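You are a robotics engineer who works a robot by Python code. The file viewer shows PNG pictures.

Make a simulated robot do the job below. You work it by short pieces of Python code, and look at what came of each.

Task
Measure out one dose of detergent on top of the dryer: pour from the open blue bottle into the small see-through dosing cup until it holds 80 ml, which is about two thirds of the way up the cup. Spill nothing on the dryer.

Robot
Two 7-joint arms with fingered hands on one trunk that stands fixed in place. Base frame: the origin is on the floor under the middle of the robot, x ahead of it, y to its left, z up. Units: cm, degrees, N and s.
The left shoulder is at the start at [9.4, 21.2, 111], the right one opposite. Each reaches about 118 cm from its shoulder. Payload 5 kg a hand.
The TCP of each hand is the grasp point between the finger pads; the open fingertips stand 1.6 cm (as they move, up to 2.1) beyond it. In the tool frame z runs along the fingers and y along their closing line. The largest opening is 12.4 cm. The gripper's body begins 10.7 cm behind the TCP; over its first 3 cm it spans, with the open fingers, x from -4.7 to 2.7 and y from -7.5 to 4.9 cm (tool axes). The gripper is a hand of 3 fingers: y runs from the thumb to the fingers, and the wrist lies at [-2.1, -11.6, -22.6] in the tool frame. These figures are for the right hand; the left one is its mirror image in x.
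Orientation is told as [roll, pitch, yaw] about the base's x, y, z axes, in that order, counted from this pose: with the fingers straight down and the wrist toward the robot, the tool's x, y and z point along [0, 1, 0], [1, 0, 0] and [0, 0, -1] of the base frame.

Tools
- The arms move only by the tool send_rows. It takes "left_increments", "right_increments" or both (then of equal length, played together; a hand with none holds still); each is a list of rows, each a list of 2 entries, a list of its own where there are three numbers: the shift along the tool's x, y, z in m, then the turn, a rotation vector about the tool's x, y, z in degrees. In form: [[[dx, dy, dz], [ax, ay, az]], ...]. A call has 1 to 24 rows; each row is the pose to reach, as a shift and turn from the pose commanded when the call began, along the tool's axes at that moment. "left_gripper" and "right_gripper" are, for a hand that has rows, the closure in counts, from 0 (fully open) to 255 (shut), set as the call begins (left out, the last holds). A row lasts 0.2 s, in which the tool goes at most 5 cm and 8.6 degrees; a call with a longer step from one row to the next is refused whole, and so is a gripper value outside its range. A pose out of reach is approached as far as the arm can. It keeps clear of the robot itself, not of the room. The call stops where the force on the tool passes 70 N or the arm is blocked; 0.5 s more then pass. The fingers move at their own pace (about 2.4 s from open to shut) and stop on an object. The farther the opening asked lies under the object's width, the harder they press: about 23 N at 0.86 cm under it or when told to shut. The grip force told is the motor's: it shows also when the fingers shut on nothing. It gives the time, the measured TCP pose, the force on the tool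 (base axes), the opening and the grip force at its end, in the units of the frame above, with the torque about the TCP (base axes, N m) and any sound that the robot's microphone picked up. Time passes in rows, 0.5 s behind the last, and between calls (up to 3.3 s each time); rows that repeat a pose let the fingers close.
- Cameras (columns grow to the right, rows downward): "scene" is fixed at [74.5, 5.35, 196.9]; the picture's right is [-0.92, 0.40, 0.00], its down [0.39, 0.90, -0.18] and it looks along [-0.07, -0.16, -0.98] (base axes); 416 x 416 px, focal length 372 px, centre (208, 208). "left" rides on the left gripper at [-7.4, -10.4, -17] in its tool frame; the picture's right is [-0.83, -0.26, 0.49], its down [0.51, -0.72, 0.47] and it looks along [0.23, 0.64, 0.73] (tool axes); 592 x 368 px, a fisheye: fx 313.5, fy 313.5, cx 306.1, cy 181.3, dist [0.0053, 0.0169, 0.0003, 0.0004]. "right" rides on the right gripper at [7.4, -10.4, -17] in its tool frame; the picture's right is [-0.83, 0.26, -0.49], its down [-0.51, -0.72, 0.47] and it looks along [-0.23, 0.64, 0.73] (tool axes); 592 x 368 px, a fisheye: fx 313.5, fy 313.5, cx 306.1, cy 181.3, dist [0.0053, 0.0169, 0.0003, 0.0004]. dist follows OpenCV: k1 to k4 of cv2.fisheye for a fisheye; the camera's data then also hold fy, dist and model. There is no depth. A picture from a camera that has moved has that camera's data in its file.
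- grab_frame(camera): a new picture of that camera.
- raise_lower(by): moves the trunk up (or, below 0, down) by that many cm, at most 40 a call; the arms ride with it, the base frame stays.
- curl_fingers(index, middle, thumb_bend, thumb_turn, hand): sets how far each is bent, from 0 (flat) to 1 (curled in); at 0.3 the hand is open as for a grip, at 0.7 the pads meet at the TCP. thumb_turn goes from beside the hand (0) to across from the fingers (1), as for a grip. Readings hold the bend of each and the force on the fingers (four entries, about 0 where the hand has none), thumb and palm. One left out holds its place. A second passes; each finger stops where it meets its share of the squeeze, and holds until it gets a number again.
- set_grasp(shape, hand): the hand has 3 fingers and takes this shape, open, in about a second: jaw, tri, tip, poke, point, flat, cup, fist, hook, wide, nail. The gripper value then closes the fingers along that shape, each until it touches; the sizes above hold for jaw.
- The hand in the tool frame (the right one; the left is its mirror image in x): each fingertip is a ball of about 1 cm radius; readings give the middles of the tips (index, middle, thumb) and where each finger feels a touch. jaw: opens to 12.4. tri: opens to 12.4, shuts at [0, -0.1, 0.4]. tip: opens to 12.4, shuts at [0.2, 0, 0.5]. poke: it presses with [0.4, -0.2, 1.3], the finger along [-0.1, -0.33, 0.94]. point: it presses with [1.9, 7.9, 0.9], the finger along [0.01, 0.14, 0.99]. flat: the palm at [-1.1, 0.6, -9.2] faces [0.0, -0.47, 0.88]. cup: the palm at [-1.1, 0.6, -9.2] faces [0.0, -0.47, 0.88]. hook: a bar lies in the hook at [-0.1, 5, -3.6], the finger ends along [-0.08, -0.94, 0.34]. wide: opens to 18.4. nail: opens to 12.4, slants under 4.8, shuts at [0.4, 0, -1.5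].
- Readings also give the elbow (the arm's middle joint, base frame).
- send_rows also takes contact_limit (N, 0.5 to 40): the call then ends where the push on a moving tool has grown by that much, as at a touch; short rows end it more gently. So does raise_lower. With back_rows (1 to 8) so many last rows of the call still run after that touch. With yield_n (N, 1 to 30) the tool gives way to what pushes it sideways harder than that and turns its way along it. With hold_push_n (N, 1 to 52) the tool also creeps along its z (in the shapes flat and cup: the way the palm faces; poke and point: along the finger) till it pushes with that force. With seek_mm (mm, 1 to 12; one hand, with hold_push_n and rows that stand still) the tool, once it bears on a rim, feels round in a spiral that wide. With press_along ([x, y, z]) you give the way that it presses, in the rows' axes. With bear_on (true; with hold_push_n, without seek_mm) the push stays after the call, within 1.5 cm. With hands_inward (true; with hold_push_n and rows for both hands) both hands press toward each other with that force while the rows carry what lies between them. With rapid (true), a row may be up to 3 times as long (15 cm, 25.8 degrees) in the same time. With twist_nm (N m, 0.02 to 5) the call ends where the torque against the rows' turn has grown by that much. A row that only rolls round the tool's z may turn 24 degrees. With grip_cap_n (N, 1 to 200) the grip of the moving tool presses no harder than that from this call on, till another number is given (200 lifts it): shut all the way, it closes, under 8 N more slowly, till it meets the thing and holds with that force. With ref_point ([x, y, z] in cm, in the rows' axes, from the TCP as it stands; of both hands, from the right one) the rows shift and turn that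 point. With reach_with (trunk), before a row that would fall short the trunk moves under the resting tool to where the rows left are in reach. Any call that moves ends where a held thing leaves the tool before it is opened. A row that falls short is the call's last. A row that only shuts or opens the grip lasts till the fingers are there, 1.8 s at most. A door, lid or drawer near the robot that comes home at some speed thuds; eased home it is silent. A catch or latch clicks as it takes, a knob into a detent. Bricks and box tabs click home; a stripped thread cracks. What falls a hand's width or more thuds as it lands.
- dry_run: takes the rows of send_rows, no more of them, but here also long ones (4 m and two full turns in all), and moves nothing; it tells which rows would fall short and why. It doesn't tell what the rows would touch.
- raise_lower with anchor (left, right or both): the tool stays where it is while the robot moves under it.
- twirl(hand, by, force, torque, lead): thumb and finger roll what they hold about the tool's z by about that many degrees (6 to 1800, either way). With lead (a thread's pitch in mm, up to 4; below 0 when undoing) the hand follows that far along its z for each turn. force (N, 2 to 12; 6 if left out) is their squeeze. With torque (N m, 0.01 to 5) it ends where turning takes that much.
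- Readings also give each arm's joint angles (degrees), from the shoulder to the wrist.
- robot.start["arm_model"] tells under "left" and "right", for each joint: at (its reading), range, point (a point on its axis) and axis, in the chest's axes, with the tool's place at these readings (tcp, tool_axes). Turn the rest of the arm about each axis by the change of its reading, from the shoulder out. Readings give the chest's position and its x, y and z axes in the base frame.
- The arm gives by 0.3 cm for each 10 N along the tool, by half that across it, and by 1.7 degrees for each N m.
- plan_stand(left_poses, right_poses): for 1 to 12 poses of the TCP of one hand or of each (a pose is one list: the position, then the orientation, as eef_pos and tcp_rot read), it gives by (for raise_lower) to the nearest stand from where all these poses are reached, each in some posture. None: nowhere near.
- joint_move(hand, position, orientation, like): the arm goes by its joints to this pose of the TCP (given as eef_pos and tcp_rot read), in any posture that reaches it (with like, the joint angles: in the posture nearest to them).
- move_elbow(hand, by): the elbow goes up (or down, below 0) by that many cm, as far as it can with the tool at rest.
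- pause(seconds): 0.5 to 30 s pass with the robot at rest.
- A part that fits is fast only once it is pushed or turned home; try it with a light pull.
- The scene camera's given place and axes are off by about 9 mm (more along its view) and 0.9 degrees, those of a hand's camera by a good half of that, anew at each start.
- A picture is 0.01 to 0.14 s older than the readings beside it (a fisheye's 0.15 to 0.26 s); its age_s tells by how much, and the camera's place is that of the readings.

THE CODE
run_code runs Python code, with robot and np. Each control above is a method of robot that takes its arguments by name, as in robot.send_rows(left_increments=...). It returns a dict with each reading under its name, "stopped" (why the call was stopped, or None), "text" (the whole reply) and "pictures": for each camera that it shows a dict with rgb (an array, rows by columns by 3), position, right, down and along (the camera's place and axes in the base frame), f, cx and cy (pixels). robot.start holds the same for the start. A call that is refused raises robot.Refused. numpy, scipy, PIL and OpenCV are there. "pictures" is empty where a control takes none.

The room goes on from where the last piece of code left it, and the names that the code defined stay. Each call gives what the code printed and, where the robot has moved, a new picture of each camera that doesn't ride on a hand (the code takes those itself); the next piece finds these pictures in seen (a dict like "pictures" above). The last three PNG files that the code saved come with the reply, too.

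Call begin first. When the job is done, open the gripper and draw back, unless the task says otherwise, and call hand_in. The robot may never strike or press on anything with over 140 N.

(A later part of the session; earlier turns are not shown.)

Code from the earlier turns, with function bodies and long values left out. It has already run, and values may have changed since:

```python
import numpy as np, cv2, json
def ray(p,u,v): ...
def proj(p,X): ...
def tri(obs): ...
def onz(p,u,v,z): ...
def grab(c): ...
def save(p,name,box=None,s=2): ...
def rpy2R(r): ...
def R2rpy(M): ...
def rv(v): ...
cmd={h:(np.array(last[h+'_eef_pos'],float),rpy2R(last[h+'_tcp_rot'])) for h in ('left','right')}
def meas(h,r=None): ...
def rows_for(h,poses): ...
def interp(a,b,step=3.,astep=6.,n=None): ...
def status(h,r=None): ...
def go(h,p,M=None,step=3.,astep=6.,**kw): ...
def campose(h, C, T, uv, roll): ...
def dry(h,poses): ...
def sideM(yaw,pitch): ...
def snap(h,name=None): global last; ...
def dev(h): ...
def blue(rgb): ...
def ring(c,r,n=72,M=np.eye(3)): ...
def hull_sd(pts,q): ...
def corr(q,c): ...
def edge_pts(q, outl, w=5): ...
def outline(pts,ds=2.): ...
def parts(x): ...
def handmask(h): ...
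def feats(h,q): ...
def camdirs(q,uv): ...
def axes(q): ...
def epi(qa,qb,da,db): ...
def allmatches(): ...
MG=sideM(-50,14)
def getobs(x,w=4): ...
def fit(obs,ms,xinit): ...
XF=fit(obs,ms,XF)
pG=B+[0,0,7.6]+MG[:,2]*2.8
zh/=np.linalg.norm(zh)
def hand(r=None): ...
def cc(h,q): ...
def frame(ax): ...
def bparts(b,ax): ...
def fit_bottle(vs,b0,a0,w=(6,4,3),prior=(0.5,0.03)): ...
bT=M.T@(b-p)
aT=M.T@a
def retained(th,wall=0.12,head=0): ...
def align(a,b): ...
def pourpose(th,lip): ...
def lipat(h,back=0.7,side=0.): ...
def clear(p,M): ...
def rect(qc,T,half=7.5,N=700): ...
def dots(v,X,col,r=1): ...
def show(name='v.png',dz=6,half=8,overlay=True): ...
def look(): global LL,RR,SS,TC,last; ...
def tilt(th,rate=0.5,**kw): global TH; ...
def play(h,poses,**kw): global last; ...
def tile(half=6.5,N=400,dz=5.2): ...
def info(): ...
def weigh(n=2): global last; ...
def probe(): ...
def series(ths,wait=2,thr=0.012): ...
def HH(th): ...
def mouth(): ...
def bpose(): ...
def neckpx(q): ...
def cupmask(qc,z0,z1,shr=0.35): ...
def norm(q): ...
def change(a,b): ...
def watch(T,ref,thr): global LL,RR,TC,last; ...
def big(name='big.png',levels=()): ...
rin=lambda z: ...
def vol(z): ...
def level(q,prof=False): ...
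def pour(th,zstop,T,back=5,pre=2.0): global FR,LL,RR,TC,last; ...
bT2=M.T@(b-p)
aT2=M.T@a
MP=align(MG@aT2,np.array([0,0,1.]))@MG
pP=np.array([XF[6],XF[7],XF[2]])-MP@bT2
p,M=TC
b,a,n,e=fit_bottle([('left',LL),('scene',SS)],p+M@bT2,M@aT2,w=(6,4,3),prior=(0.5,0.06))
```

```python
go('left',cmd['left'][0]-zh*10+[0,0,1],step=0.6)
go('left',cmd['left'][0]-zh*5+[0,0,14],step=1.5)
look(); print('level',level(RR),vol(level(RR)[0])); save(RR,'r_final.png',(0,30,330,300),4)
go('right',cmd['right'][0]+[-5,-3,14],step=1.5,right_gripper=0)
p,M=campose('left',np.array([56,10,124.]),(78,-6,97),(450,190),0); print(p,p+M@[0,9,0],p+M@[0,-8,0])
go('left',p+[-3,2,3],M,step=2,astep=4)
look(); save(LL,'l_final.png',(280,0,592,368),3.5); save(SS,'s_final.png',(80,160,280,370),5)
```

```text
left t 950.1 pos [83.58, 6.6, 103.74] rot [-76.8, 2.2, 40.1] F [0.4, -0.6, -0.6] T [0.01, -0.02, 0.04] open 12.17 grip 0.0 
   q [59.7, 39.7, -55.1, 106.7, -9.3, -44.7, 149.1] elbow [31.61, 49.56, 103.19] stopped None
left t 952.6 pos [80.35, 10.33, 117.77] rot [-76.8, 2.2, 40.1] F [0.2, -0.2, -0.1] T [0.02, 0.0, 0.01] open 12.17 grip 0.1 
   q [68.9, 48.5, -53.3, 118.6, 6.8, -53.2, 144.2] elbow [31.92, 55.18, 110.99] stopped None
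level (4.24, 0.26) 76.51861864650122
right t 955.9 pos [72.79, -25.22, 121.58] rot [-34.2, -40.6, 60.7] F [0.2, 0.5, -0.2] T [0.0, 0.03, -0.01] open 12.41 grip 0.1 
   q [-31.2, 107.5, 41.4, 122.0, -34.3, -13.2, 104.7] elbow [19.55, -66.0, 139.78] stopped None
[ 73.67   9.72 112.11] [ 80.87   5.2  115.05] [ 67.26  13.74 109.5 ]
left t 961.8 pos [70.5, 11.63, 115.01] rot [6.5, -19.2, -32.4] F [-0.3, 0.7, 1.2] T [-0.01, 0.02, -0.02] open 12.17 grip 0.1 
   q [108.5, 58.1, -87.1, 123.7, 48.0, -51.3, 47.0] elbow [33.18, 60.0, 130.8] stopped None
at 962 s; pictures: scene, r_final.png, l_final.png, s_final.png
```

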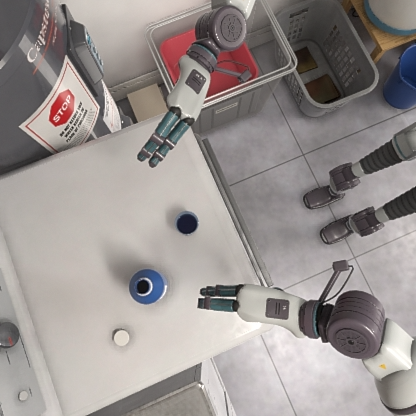

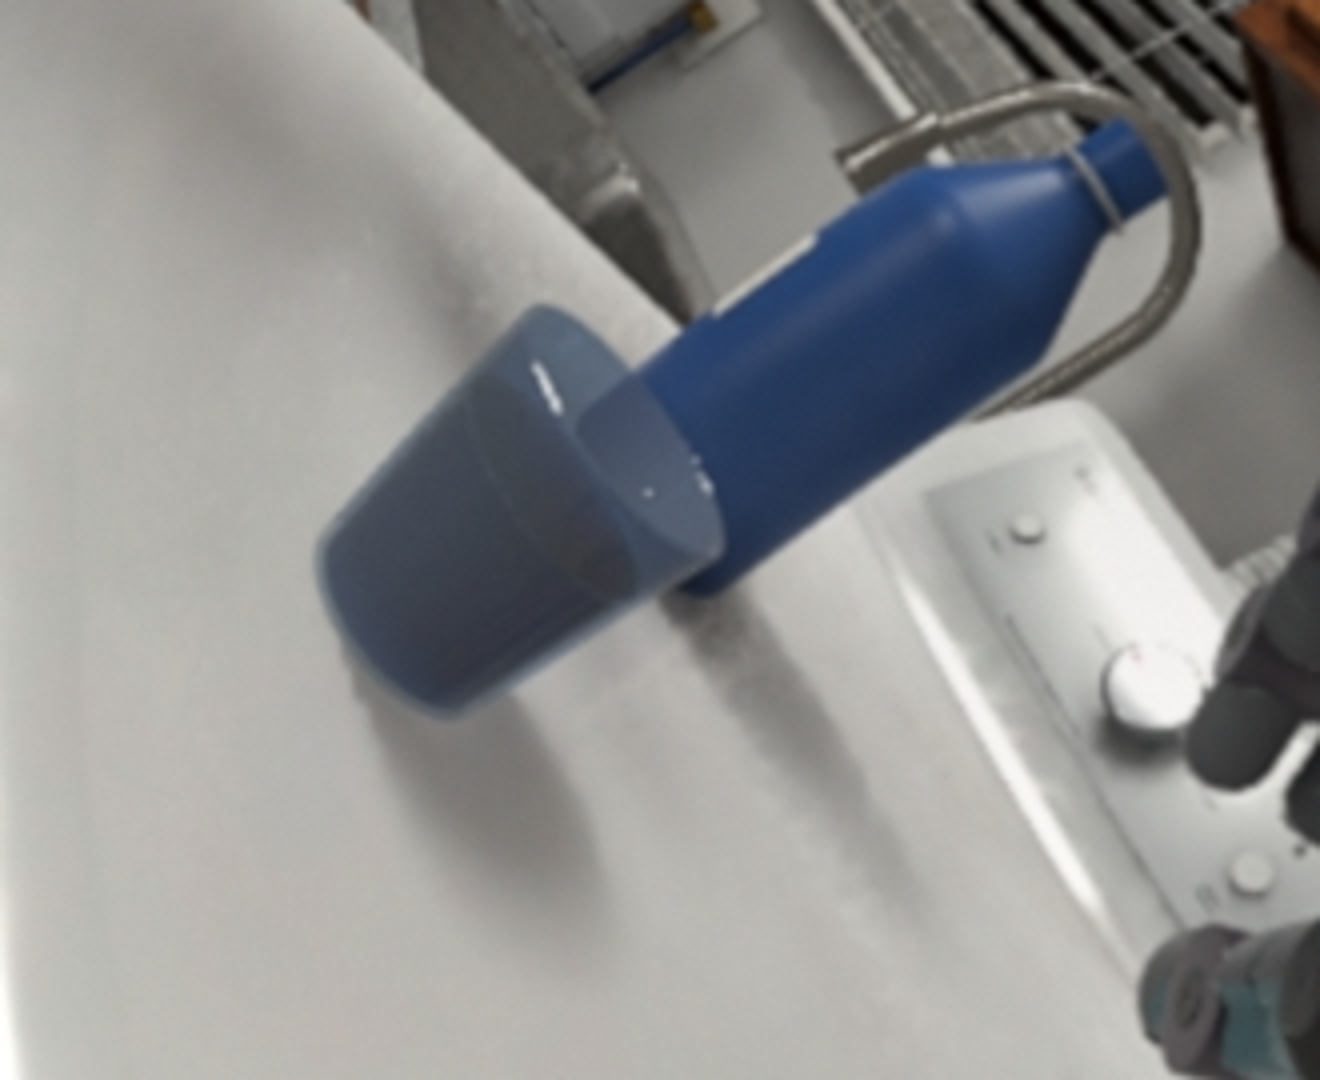

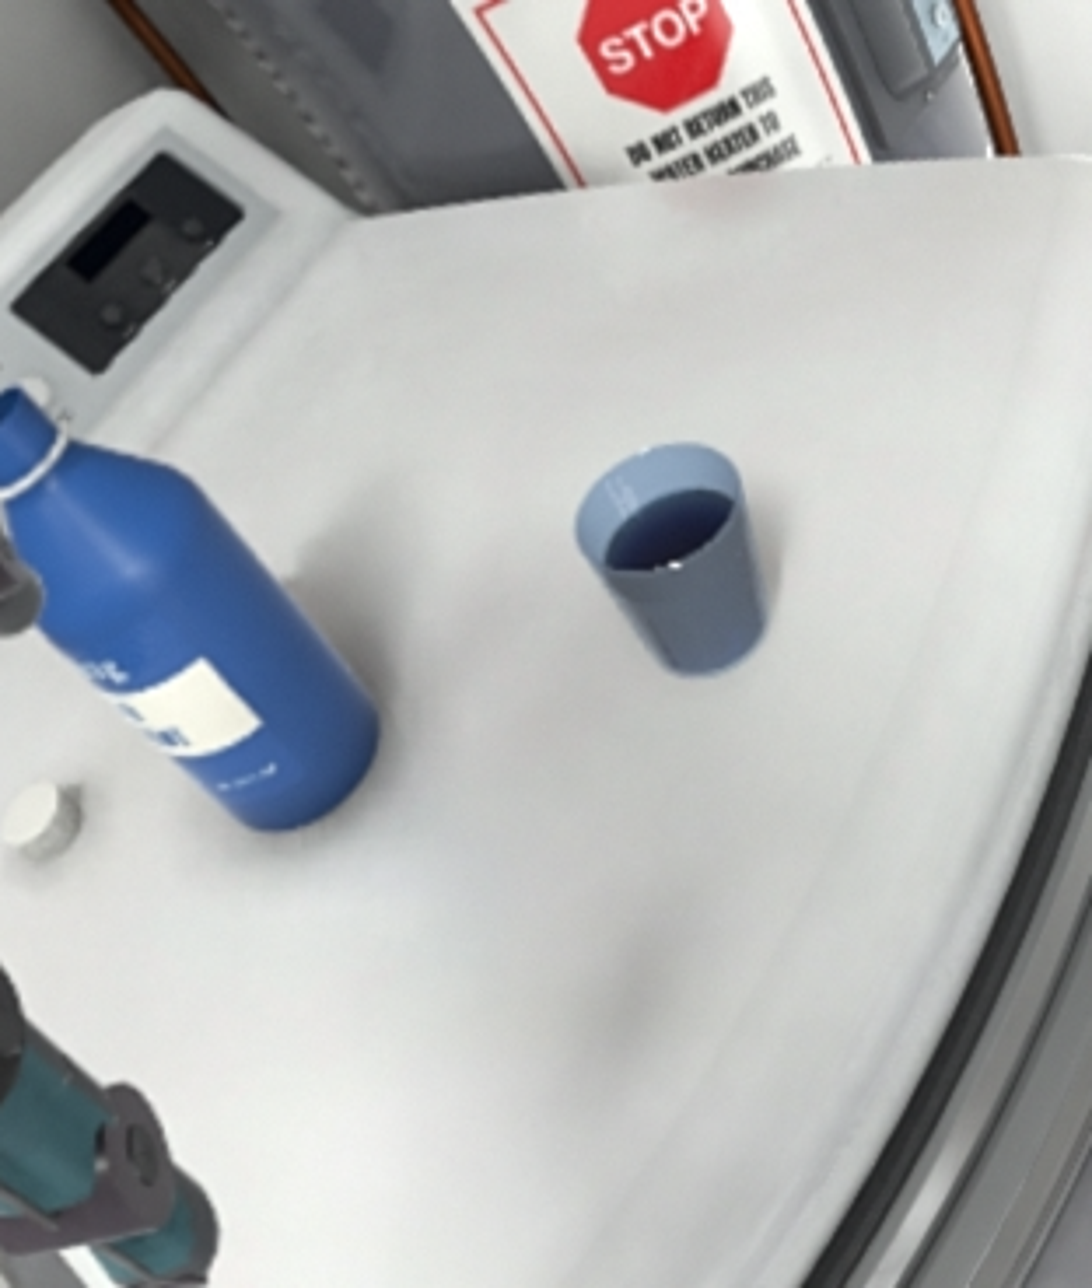

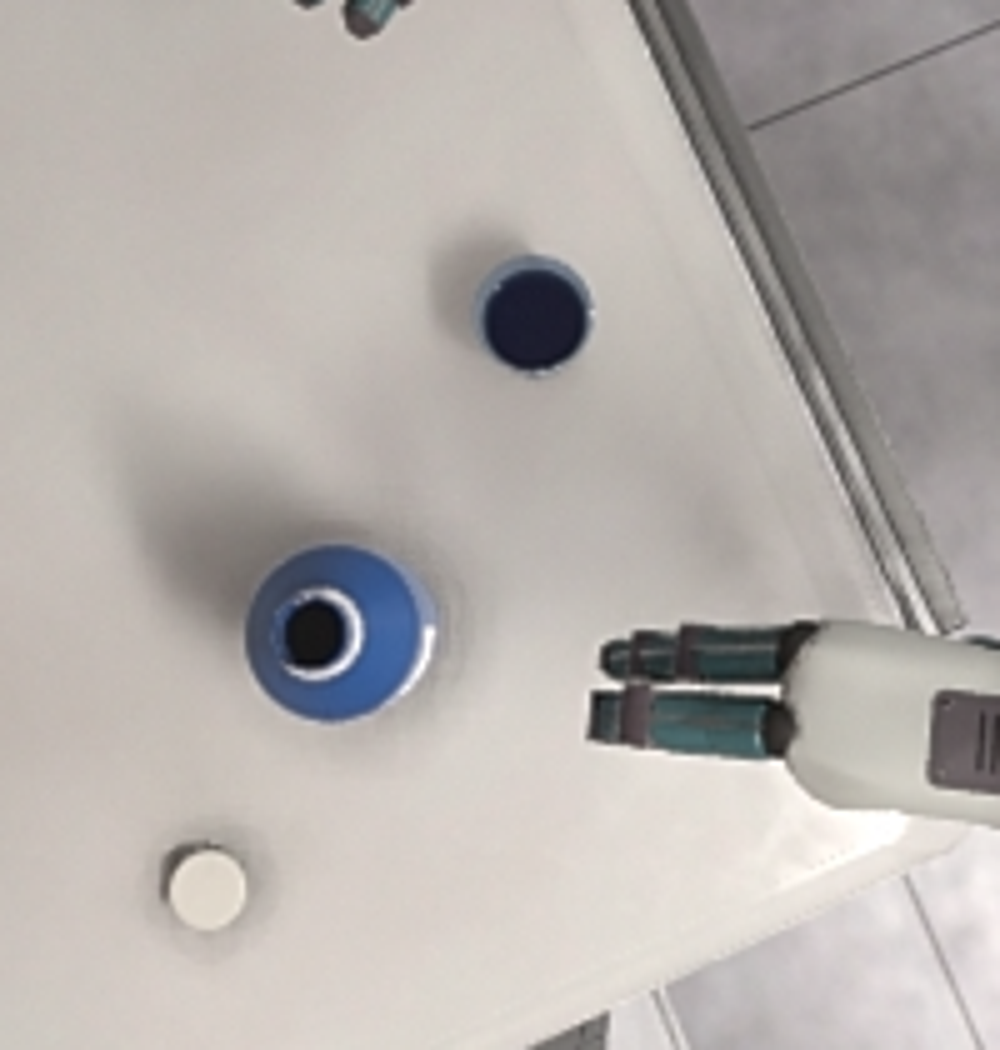

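```python
go('left',cmd['left'][0]+[-4,8,10],step=2)
```

```text
left t 964.2 pos [66.43, 19.73, 124.76] rot [6.4, -19.2, -32.4] F [0.4, 0.7, 0.0] T [-0.01, 0.0, 0.05] open 12.17 grip 0.1 
   q [117.6, 69.0, -83.3, 126.7, 66.5, -52.9, 34.5] elbow [25.25, 64.66, 134.17] stopped None
at 964 s; pictures: scene
```

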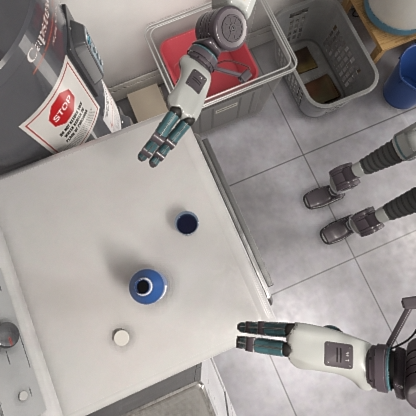

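Request:
hand_in()

```text
Handed in.
```

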